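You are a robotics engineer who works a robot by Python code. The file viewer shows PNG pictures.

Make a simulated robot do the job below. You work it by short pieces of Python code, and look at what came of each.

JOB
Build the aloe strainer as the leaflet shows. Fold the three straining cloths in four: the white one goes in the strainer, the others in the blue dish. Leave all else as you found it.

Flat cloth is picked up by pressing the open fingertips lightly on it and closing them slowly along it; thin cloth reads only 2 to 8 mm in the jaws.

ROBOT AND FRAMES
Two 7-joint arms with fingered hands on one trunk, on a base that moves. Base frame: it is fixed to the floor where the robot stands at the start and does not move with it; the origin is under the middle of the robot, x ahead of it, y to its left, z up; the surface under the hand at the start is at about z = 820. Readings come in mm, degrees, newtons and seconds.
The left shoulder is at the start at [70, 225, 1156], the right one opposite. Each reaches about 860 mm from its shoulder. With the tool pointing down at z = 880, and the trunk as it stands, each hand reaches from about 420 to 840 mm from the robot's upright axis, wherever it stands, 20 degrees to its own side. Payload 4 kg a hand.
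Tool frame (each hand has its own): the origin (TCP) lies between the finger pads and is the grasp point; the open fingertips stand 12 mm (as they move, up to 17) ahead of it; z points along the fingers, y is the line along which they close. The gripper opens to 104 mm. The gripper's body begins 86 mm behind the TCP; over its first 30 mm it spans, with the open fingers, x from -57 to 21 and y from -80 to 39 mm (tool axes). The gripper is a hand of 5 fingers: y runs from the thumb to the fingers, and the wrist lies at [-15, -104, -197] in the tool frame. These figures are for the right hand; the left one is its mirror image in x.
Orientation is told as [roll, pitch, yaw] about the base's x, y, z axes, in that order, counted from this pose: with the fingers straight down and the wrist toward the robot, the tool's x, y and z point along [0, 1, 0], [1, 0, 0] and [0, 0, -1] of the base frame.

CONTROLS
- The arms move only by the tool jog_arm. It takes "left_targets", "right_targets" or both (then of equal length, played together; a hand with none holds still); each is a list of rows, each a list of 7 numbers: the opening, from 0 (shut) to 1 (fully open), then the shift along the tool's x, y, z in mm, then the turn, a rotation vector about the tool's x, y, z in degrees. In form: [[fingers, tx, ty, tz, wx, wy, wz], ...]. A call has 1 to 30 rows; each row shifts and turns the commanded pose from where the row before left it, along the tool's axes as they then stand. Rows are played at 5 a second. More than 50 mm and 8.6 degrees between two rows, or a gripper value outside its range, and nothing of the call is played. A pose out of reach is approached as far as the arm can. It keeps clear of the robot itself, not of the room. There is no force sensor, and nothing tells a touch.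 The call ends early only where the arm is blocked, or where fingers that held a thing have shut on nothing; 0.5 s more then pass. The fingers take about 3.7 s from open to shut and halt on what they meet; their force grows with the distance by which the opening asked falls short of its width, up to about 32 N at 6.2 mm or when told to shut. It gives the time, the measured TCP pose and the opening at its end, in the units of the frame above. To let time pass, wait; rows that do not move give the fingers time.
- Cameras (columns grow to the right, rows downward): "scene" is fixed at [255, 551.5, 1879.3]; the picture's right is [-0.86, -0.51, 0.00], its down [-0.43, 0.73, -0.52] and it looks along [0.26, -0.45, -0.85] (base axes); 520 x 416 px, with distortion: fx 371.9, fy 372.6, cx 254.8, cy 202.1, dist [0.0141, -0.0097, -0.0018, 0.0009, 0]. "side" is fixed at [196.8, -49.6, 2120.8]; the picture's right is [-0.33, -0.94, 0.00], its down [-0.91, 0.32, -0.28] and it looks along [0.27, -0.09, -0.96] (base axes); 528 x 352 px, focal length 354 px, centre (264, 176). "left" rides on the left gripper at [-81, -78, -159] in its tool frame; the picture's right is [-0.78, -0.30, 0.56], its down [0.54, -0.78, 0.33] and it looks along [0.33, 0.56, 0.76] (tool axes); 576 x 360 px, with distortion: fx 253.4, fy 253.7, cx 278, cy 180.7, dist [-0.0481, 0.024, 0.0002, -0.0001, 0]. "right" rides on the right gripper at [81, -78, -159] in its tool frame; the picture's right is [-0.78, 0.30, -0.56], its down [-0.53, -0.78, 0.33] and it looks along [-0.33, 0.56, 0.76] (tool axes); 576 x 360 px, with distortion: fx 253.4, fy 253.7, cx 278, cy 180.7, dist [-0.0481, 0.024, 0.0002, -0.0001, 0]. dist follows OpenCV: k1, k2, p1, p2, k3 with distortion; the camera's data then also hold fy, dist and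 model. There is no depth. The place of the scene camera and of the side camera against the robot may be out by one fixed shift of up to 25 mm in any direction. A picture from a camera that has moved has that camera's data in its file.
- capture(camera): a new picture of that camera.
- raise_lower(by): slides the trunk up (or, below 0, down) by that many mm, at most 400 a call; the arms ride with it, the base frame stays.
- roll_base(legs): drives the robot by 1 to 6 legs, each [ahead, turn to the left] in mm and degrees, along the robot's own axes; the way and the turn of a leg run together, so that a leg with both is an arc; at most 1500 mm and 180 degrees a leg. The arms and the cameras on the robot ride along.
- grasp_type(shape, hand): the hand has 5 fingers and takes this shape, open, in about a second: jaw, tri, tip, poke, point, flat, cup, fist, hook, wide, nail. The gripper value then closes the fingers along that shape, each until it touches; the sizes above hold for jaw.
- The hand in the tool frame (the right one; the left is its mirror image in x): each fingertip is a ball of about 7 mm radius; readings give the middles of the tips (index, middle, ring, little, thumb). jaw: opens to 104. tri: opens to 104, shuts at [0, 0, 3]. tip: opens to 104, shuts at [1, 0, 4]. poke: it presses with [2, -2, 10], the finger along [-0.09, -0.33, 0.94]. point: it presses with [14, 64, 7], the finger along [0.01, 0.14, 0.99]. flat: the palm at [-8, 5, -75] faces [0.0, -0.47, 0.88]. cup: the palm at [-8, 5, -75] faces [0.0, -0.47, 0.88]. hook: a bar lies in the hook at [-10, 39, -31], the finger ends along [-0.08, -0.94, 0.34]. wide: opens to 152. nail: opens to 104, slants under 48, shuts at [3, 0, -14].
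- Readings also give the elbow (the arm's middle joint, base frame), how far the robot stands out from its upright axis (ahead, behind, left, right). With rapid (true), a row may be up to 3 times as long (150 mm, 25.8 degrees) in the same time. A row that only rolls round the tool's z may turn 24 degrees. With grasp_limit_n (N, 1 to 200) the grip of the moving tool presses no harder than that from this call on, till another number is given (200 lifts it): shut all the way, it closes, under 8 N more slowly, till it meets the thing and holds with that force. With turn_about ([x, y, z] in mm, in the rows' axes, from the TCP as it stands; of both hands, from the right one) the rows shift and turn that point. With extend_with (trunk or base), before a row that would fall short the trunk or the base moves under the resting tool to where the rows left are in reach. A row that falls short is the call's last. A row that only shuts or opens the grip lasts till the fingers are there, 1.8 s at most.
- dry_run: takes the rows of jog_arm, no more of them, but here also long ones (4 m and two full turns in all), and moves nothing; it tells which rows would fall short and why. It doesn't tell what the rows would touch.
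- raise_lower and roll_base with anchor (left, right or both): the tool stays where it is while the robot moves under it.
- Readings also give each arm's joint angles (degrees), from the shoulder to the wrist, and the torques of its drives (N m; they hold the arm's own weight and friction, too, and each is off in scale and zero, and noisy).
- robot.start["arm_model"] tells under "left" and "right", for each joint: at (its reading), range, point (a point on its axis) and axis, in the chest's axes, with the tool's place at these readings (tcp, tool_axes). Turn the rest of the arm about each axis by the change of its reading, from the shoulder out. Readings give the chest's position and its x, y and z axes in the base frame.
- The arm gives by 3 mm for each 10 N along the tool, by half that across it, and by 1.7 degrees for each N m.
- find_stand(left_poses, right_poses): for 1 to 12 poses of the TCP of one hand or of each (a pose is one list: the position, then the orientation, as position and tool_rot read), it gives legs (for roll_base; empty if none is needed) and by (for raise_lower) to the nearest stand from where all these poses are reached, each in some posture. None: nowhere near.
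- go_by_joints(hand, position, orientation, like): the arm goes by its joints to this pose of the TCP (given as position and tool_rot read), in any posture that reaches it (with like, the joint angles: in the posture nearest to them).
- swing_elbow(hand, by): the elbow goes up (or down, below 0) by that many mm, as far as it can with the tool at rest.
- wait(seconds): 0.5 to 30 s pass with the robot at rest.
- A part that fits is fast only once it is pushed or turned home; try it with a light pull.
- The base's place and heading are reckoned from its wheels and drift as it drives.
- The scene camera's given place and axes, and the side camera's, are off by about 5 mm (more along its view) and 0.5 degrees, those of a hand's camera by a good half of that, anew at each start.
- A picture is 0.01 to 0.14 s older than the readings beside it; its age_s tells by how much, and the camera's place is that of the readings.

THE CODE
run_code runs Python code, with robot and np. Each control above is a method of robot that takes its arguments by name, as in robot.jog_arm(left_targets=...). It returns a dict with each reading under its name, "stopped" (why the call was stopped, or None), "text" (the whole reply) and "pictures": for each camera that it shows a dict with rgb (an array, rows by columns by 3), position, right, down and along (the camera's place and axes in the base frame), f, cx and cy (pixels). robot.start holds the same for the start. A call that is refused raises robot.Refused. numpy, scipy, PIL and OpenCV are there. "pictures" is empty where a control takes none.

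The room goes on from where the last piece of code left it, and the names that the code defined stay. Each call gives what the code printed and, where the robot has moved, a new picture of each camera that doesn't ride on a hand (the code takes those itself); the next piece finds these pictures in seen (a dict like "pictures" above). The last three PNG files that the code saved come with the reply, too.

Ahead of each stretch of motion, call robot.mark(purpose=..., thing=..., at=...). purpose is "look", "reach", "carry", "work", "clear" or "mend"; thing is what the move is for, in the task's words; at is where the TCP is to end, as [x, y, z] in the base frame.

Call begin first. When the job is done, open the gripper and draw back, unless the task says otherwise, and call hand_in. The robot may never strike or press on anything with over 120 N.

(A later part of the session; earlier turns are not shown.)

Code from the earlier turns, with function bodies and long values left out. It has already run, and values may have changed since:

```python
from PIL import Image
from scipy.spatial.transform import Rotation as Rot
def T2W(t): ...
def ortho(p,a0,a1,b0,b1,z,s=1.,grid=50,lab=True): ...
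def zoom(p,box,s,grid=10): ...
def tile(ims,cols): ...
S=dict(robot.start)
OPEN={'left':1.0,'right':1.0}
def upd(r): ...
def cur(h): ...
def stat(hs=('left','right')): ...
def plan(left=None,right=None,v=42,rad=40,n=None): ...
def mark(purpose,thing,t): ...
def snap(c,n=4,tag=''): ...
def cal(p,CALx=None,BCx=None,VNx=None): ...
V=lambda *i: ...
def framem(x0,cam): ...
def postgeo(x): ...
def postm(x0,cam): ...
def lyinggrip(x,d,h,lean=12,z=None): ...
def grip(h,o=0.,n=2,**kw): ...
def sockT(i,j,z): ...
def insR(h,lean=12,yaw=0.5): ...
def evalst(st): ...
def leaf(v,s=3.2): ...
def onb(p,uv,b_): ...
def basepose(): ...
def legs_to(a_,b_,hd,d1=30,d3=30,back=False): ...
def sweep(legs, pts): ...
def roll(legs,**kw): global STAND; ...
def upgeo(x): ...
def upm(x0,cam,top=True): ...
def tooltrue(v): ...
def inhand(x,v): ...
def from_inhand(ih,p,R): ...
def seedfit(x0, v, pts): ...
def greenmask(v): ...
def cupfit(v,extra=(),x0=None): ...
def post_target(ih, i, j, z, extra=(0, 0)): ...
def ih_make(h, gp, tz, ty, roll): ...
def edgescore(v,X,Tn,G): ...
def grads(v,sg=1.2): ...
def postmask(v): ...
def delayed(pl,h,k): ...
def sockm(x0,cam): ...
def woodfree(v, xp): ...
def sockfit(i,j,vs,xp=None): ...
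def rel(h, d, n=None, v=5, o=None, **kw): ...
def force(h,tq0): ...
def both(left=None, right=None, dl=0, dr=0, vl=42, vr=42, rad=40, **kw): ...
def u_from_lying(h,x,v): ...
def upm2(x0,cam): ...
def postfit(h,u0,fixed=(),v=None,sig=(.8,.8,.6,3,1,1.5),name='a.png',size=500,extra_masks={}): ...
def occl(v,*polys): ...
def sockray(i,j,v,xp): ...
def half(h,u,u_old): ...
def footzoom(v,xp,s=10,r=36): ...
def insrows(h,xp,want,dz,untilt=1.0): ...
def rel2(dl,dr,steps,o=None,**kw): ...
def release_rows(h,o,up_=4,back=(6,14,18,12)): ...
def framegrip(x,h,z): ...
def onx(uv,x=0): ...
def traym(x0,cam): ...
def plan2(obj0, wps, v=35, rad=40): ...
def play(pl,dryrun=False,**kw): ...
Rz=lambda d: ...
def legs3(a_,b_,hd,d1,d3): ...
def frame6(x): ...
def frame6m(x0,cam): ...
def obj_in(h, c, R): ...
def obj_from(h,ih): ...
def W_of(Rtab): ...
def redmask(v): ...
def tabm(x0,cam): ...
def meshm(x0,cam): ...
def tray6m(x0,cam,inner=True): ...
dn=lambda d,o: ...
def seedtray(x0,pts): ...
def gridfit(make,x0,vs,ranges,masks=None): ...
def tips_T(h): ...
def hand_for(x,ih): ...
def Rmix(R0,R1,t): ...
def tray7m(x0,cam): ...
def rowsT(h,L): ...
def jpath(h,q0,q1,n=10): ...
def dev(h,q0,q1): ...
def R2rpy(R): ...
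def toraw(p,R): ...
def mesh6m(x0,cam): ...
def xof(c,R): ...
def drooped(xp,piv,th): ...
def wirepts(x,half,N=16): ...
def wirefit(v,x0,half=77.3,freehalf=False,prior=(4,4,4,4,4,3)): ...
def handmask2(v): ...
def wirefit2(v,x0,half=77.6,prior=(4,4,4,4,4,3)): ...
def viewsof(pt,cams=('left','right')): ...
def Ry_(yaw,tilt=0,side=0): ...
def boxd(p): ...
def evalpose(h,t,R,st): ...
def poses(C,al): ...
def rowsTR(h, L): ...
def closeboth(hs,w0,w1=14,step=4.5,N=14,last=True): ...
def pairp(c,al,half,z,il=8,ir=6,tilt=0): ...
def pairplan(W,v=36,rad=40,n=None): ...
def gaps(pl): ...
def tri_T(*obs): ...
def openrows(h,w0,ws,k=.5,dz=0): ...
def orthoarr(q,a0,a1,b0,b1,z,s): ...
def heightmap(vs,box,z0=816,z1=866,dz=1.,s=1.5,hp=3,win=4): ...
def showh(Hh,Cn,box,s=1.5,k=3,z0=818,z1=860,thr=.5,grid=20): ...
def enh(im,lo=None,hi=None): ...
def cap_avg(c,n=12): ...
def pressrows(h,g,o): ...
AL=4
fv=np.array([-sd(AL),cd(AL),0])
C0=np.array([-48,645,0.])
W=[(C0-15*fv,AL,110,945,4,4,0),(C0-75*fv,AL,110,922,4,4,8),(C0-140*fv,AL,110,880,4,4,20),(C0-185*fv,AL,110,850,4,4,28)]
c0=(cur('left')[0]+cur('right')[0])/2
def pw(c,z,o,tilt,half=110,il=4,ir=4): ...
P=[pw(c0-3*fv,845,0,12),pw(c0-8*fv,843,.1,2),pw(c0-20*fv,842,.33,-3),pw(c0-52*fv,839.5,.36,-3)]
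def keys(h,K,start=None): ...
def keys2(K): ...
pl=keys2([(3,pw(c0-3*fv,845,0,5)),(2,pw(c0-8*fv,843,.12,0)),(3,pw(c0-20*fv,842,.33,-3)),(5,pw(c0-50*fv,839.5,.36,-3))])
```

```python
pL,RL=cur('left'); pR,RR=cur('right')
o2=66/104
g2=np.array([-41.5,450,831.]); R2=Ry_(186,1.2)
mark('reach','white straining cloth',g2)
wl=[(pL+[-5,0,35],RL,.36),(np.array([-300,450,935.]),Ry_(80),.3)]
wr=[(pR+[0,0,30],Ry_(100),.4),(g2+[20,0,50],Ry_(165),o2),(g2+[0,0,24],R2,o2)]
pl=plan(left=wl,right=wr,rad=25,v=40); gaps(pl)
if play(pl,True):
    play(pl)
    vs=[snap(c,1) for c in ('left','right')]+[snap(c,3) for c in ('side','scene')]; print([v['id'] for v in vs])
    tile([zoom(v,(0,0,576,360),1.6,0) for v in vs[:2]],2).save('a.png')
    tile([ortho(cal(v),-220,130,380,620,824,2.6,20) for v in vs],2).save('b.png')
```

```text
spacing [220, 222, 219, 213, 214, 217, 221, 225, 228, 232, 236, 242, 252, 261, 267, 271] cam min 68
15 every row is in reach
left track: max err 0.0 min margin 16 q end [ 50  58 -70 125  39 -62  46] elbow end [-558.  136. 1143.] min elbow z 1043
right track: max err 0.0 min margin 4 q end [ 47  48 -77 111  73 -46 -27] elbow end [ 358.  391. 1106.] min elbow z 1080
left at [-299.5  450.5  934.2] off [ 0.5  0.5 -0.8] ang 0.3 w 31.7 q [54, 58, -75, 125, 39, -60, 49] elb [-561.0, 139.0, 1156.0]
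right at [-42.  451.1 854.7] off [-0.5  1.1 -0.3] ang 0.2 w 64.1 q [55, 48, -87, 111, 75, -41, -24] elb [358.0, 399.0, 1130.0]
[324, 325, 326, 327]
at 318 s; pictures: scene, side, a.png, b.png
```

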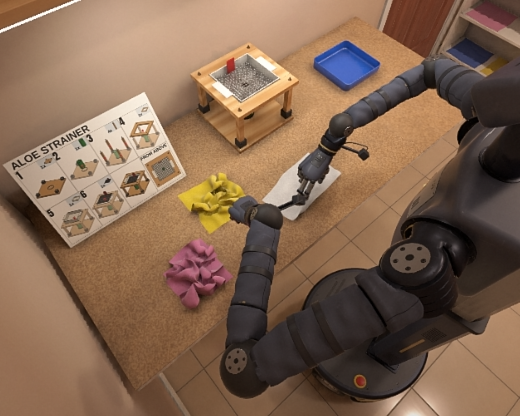

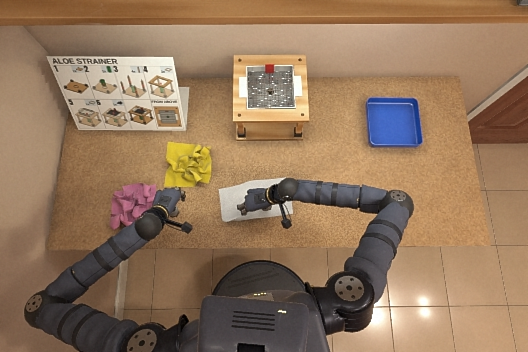

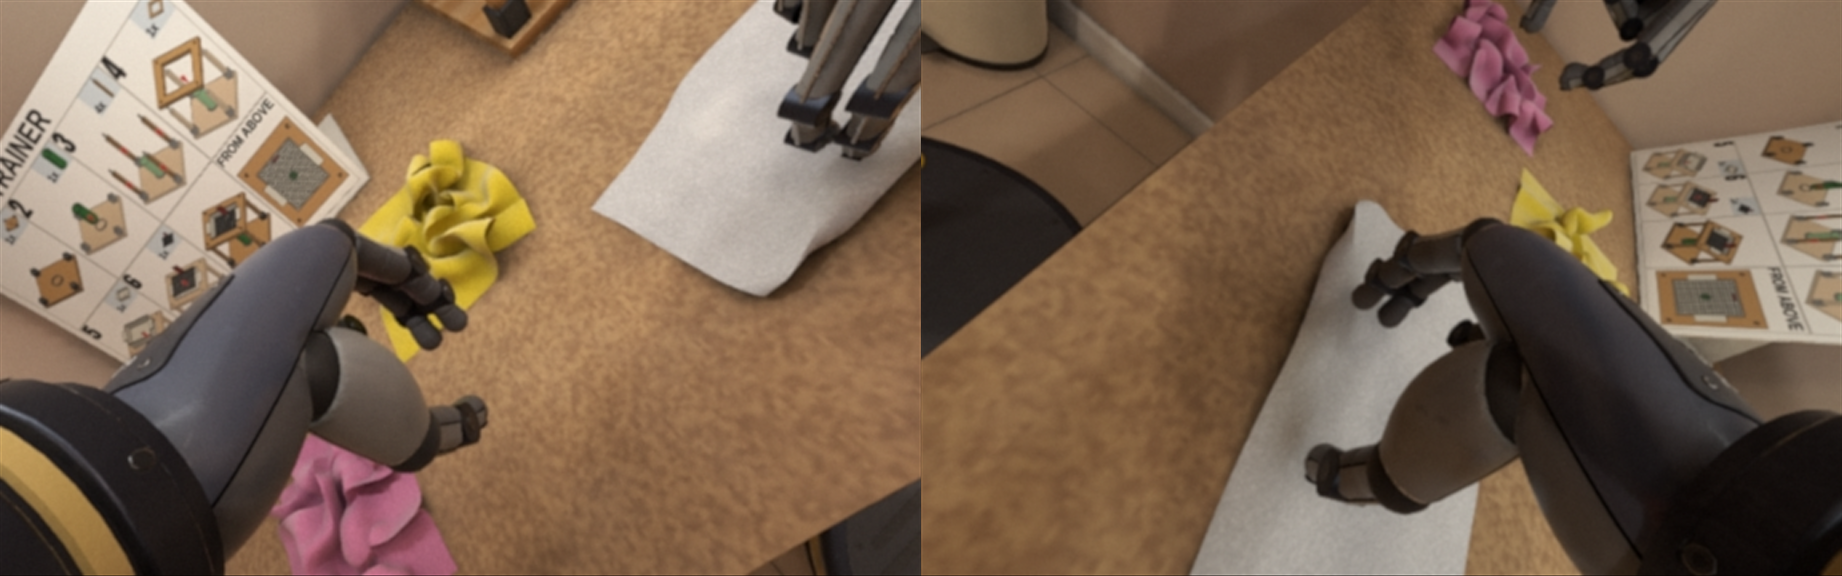

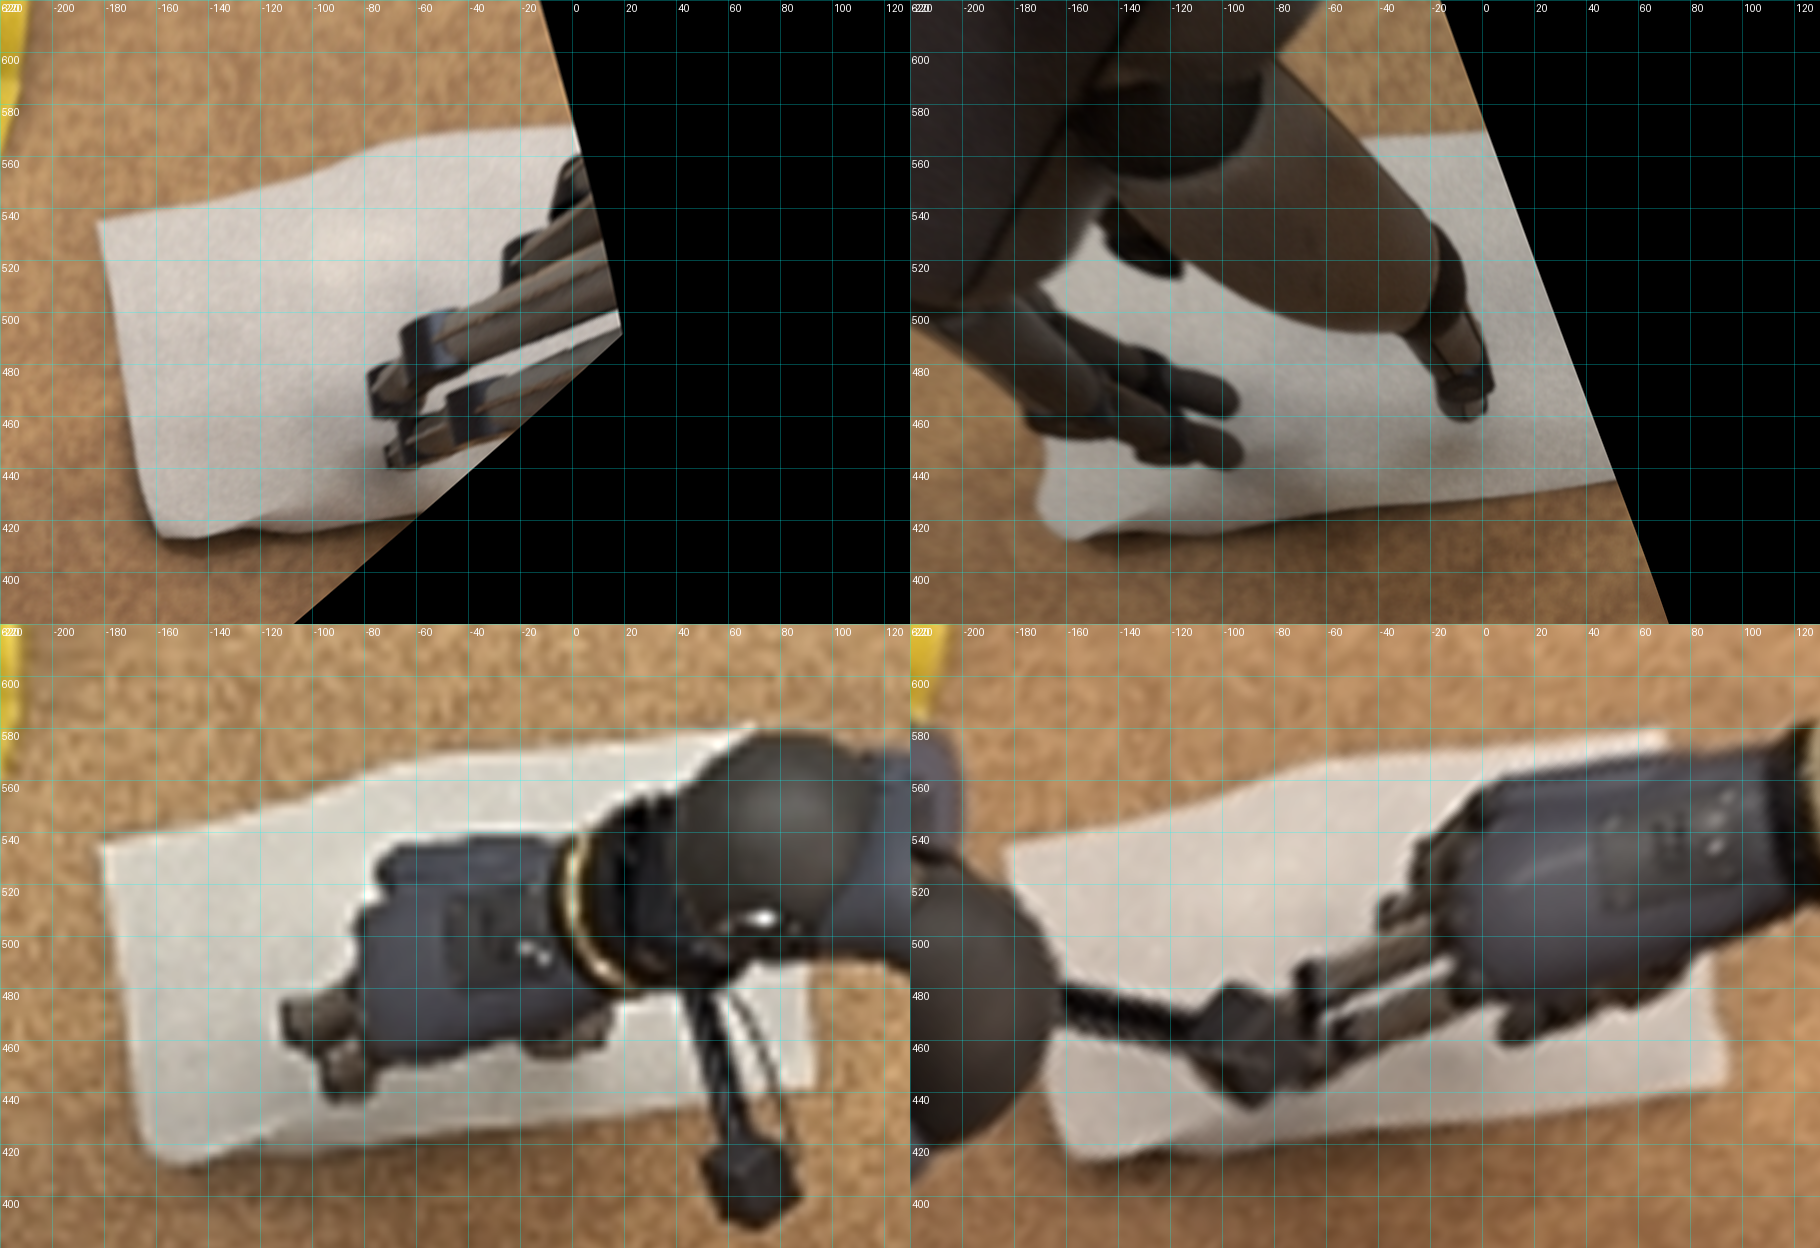

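```python
import inspect
stat()
```

```text
left T [-299.5  450.5  934.2] xyz [[-0.985, 0.175, -0.003], [0.175, 0.985, -0.003], [0.003, -0.004, -1.0]] w 31.7 q [54, 58, -75, 125, 39, -60, 49] elb [-561.0, 139.0, 1156.0]
right T [-42.  451.1 854.7] xyz [[0.103, -0.995, 0.002], [-0.994, -0.103, 0.019], [-0.019, -0.004, -1.0]] w 64.1 q [55, 48, -87, 111, 75, -41, -24] elb [358.0, 399.0, 1130.0]
t 318.3 chest [42.8, 12.8, 1263.2] base [44.9, 8.2, -5.5]
at 318 s; pictures: none, as the robot has not moved
```

```python
print(R2, g2, o2)
vs=[snap(c,2) for c in('left','right','side','scene')]
print([v['id'] for v in vs])
tile([ortho(cal(v),-600,250,330,800,822,1.1,50) for v in vs],2).save('a.png')
tile([Image.fromarray(v['rgb']).resize((v['rgb'].shape[1]*3//2,v['rgb'].shape[0]*3//2)) for v in vs],2).save('b.png')
```

```text
[[-1.   0.2  0. ]
 [ 0.2  1.   0. ]
 [ 0.   0.  -1. ]] [-41.5 450.  831. ] 0.6346153846153846
[328, 329, 330, 331]
at 318 s; pictures: a.png, b.png
```

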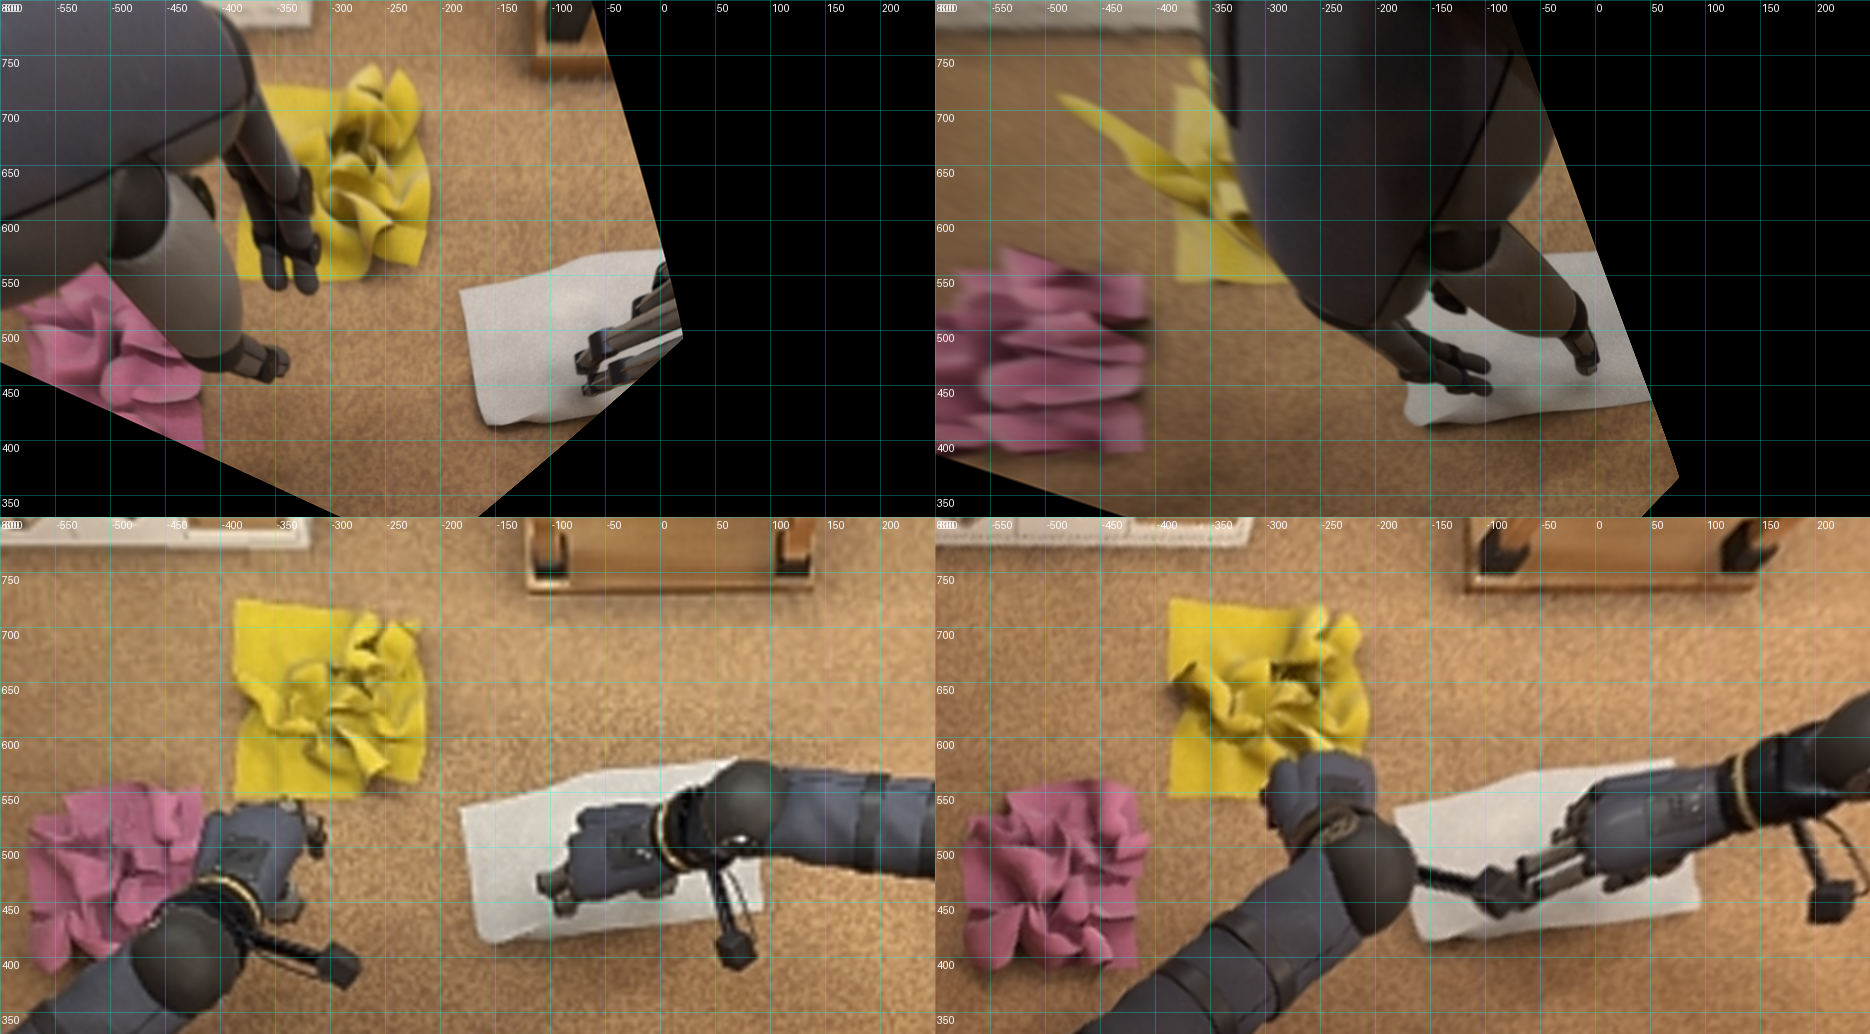

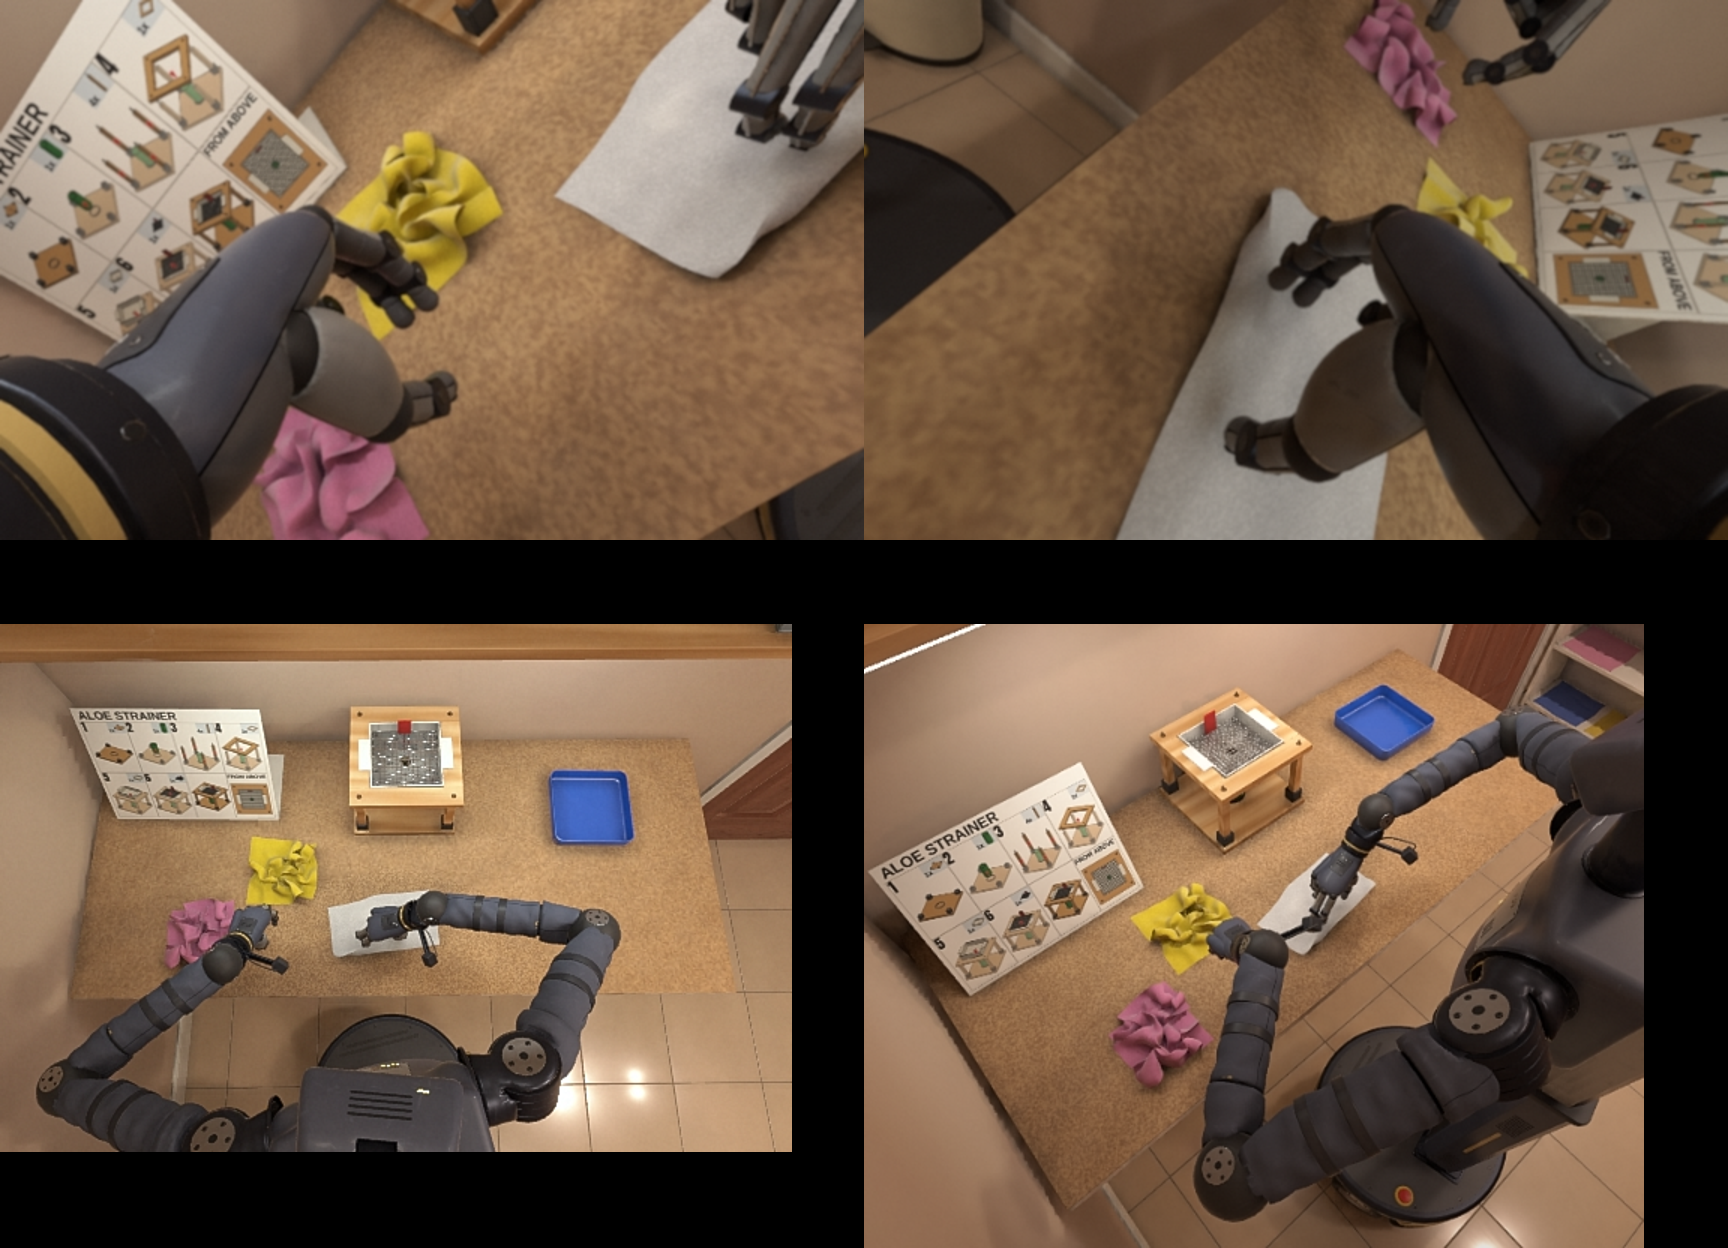

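```python
mark('reach','white cloth',g2)
tq0=np.array(S['right_joint torques'])
upd(robot.jog_arm(right_targets=pressrows('right',g2,o2)))
print(cur('right')[0],force('right',tq0),S['right_width'])
v0=snap('right',1)
mark('work','white cloth',g2)
closeboth(('right',),64,22,6,14)
vs=[snap(c,2) for c in('left','right','side','scene')]
print([v['id'] for v in vs])
tile([ortho(cal(v),-250,150,370,640,824,2.2,50) for v in vs],2).save('a.png')
tile([Image.fromarray(v['rgb']).resize((v['rgb'].shape[1]*3//2,v['rgb'].shape[0]*3//2)) for v in vs[:2]],2).save('b.png')
```

```text
[-41.7 449.9 832.7] [ 1.7 -0.3  5.5] 64.1
right w 11.9 [[7.6, 12.3, 3.2], [-8.6, 10.6, 2.3], [0.9, -4.8, -0.4]] [-42.  449.9 832.6]
[333, 334, 335, 336]
at 323 s; pictures: scene, side, a.png, b.png
```

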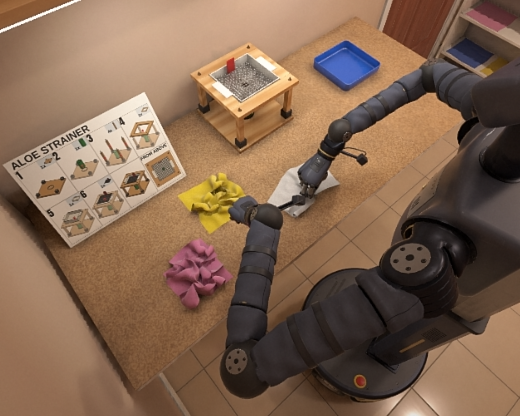

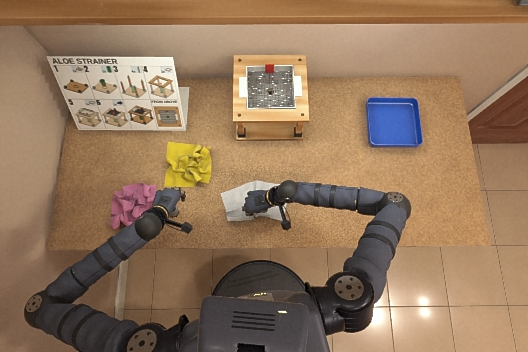

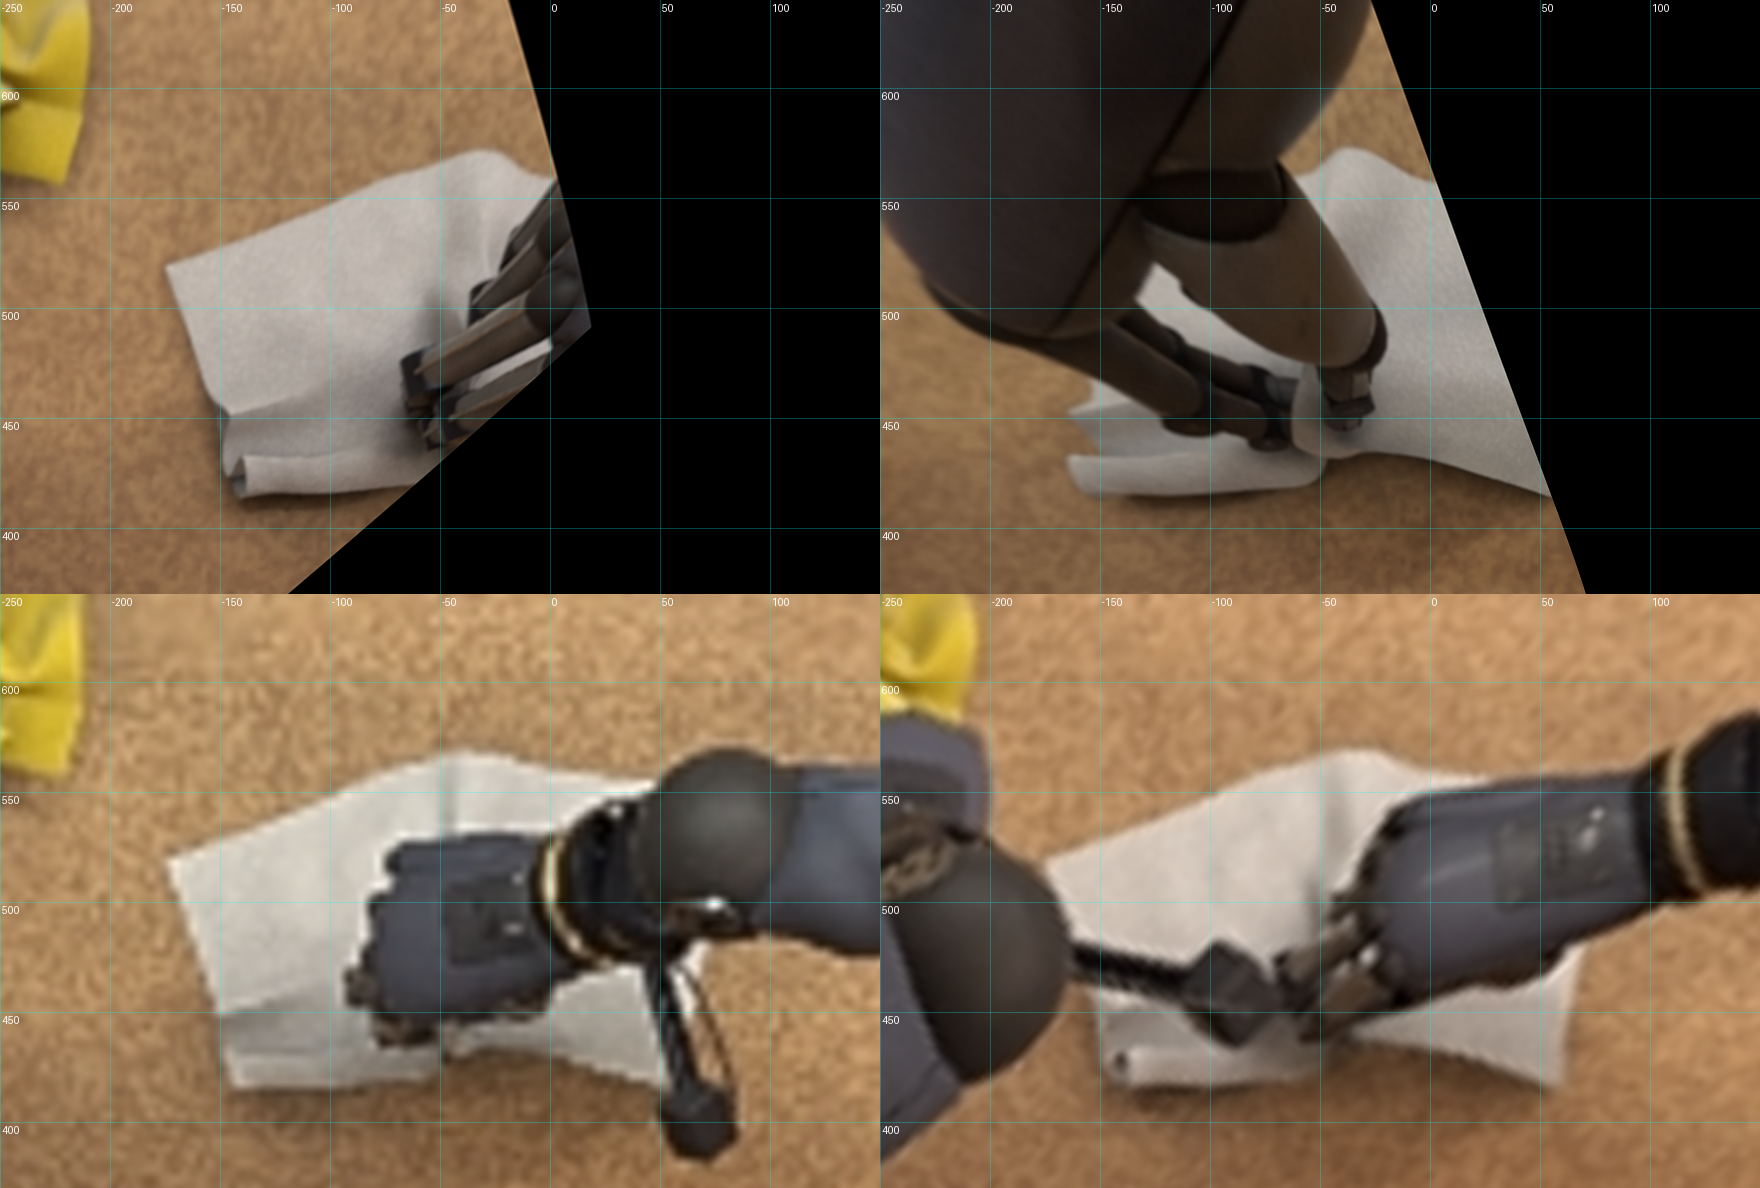

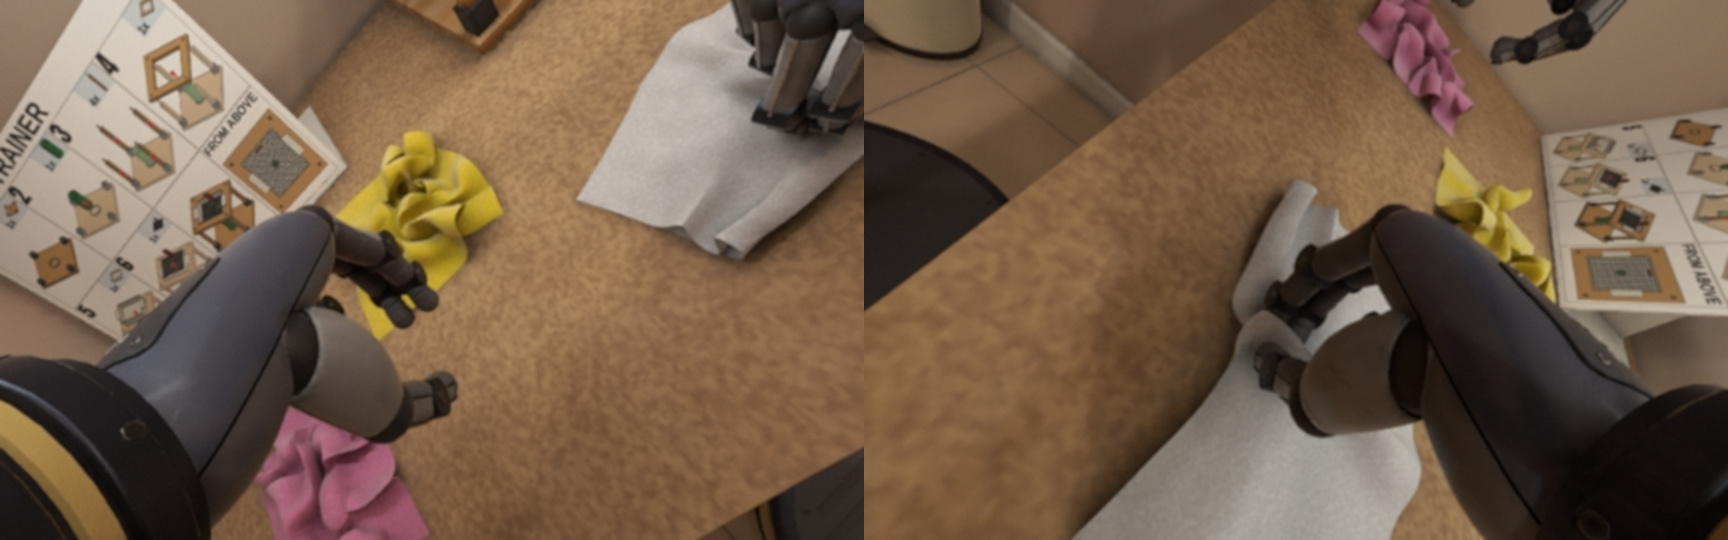

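```python
tile([enh(zoom(V(333)[0],(370,0,576,190),4.5,0)),enh(zoom(V(334)[0],(170,100,400,330),4,0))],2).save('a.png')
tile([enh(zoom(V(335)[0],(210,165,320,240),8,0)),enh(zoom(V(336)[0],(255,150,355,230),8,0))],2).save('b.png')
```

```text
at 323 s; pictures: a.png, b.png
```

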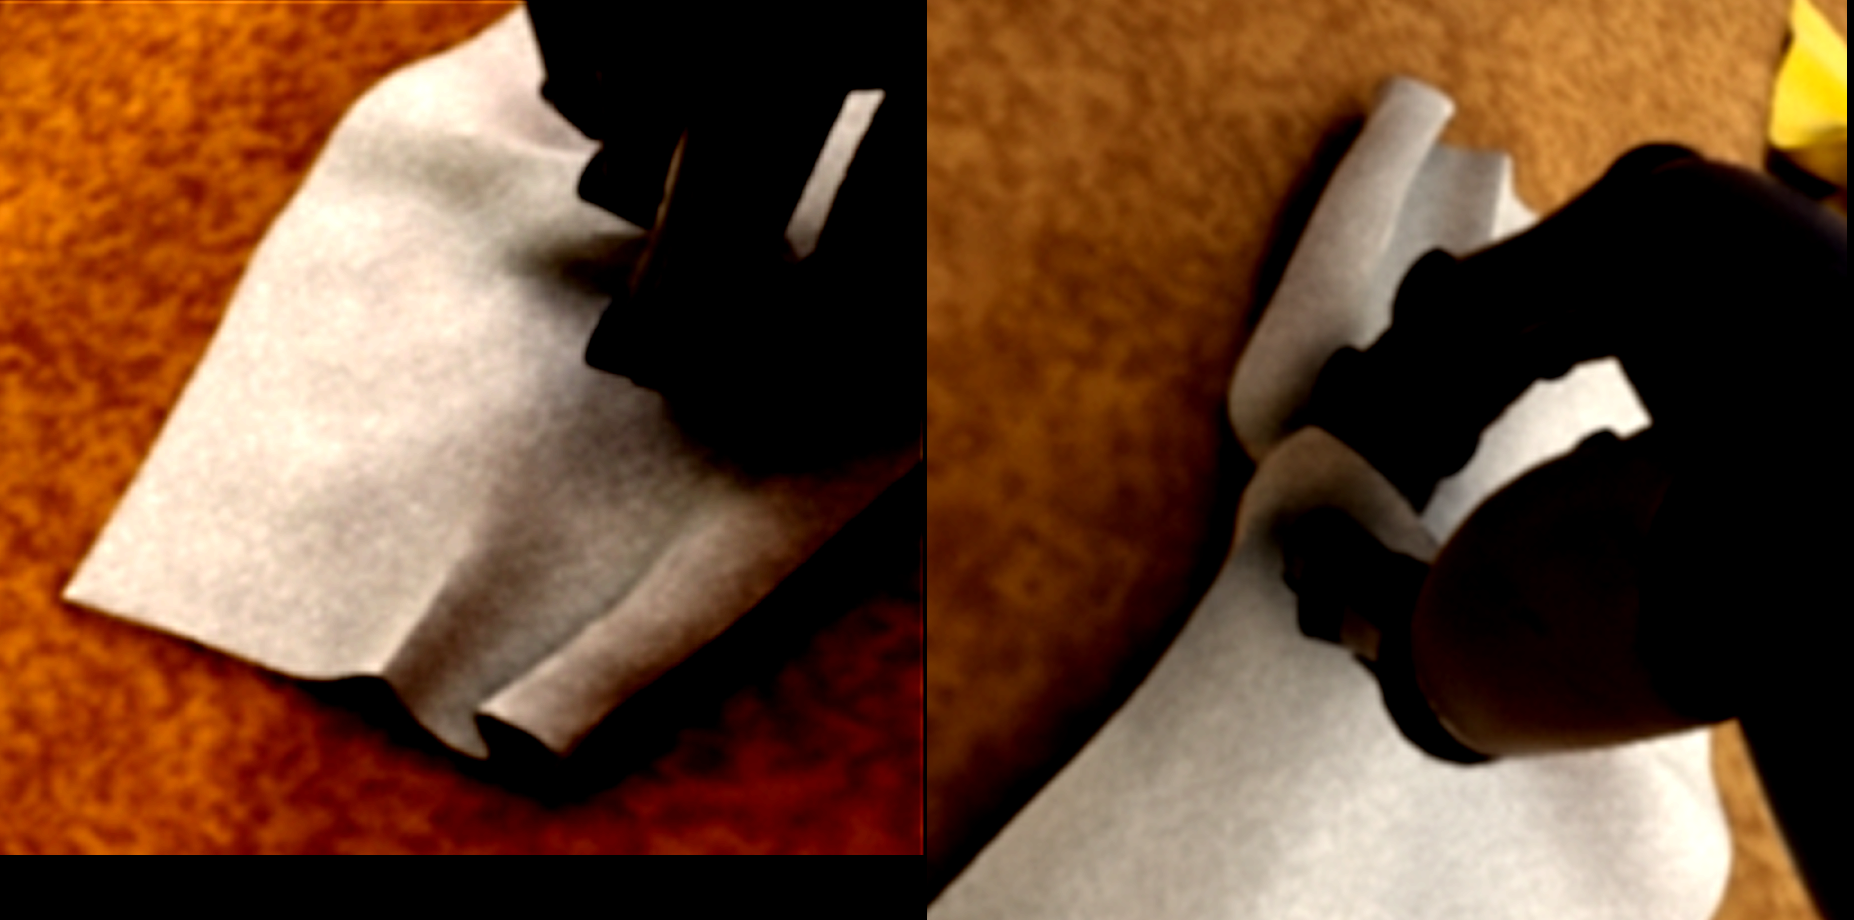

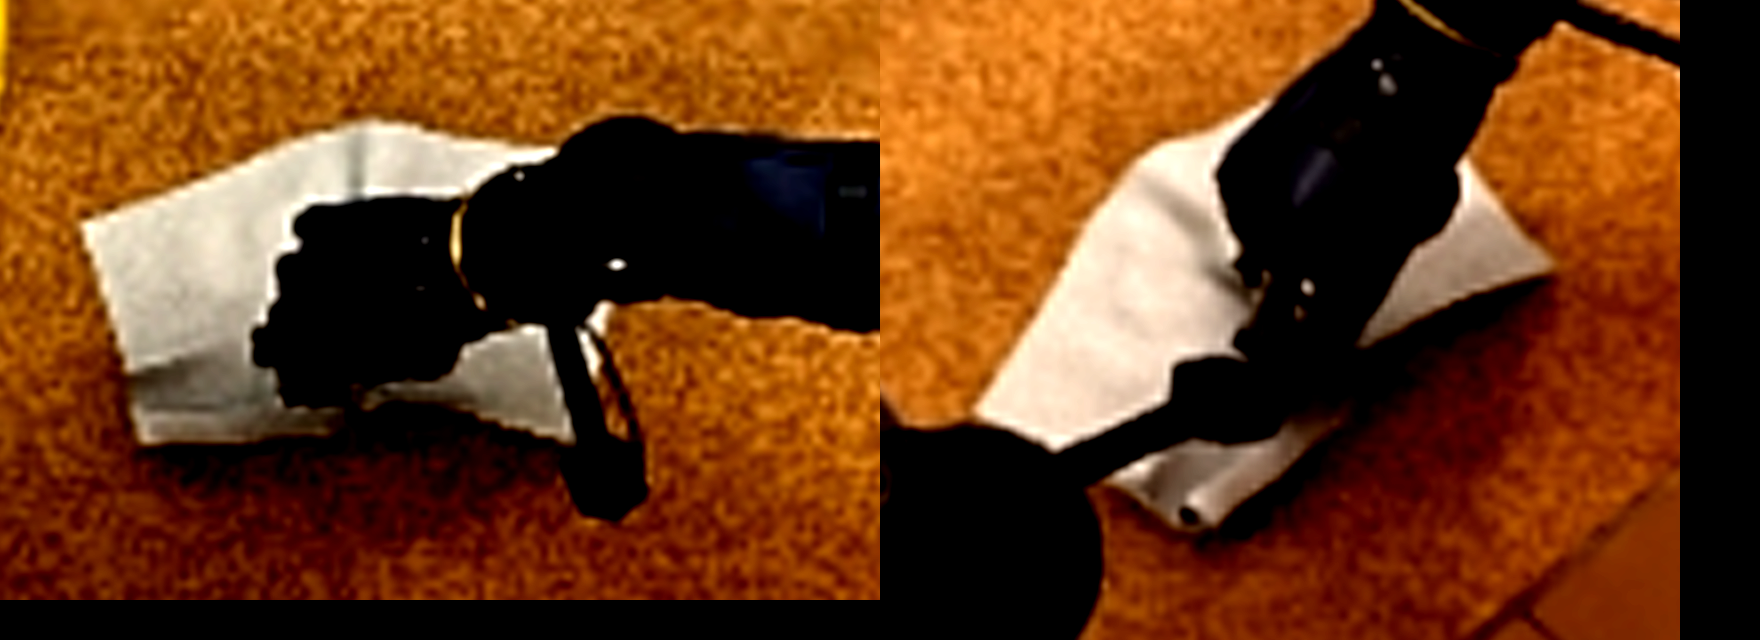

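```python
mark('reach','white cloth',[-45,487,832])
o3=50/104
rows=rowsT('right',[(0,[0,0,8]),(o3,[0,0,0])])
upd(robot.jog_arm(right_targets=rows)); OPEN['right']=o3
print(cur('right')[0],S['right_width'])
vs=[snap(c,1) for c in('left','right','side','scene')]
print([v['id'] for v in vs])
tile([ortho(cal(v),-250,150,370,640,824,2.2,50) for v in vs],2).save('a.png')
tile([zoom(vs[0],(370,0,576,190),4.5,0),zoom(vs[1],(170,100,400,330),4,0)],2).save('b.png')
```

```text
[-41.4 449.4 839.1] 49.7
[337, 338, 339, 340]
at 324 s; pictures: scene, side, a.png, b.png
```

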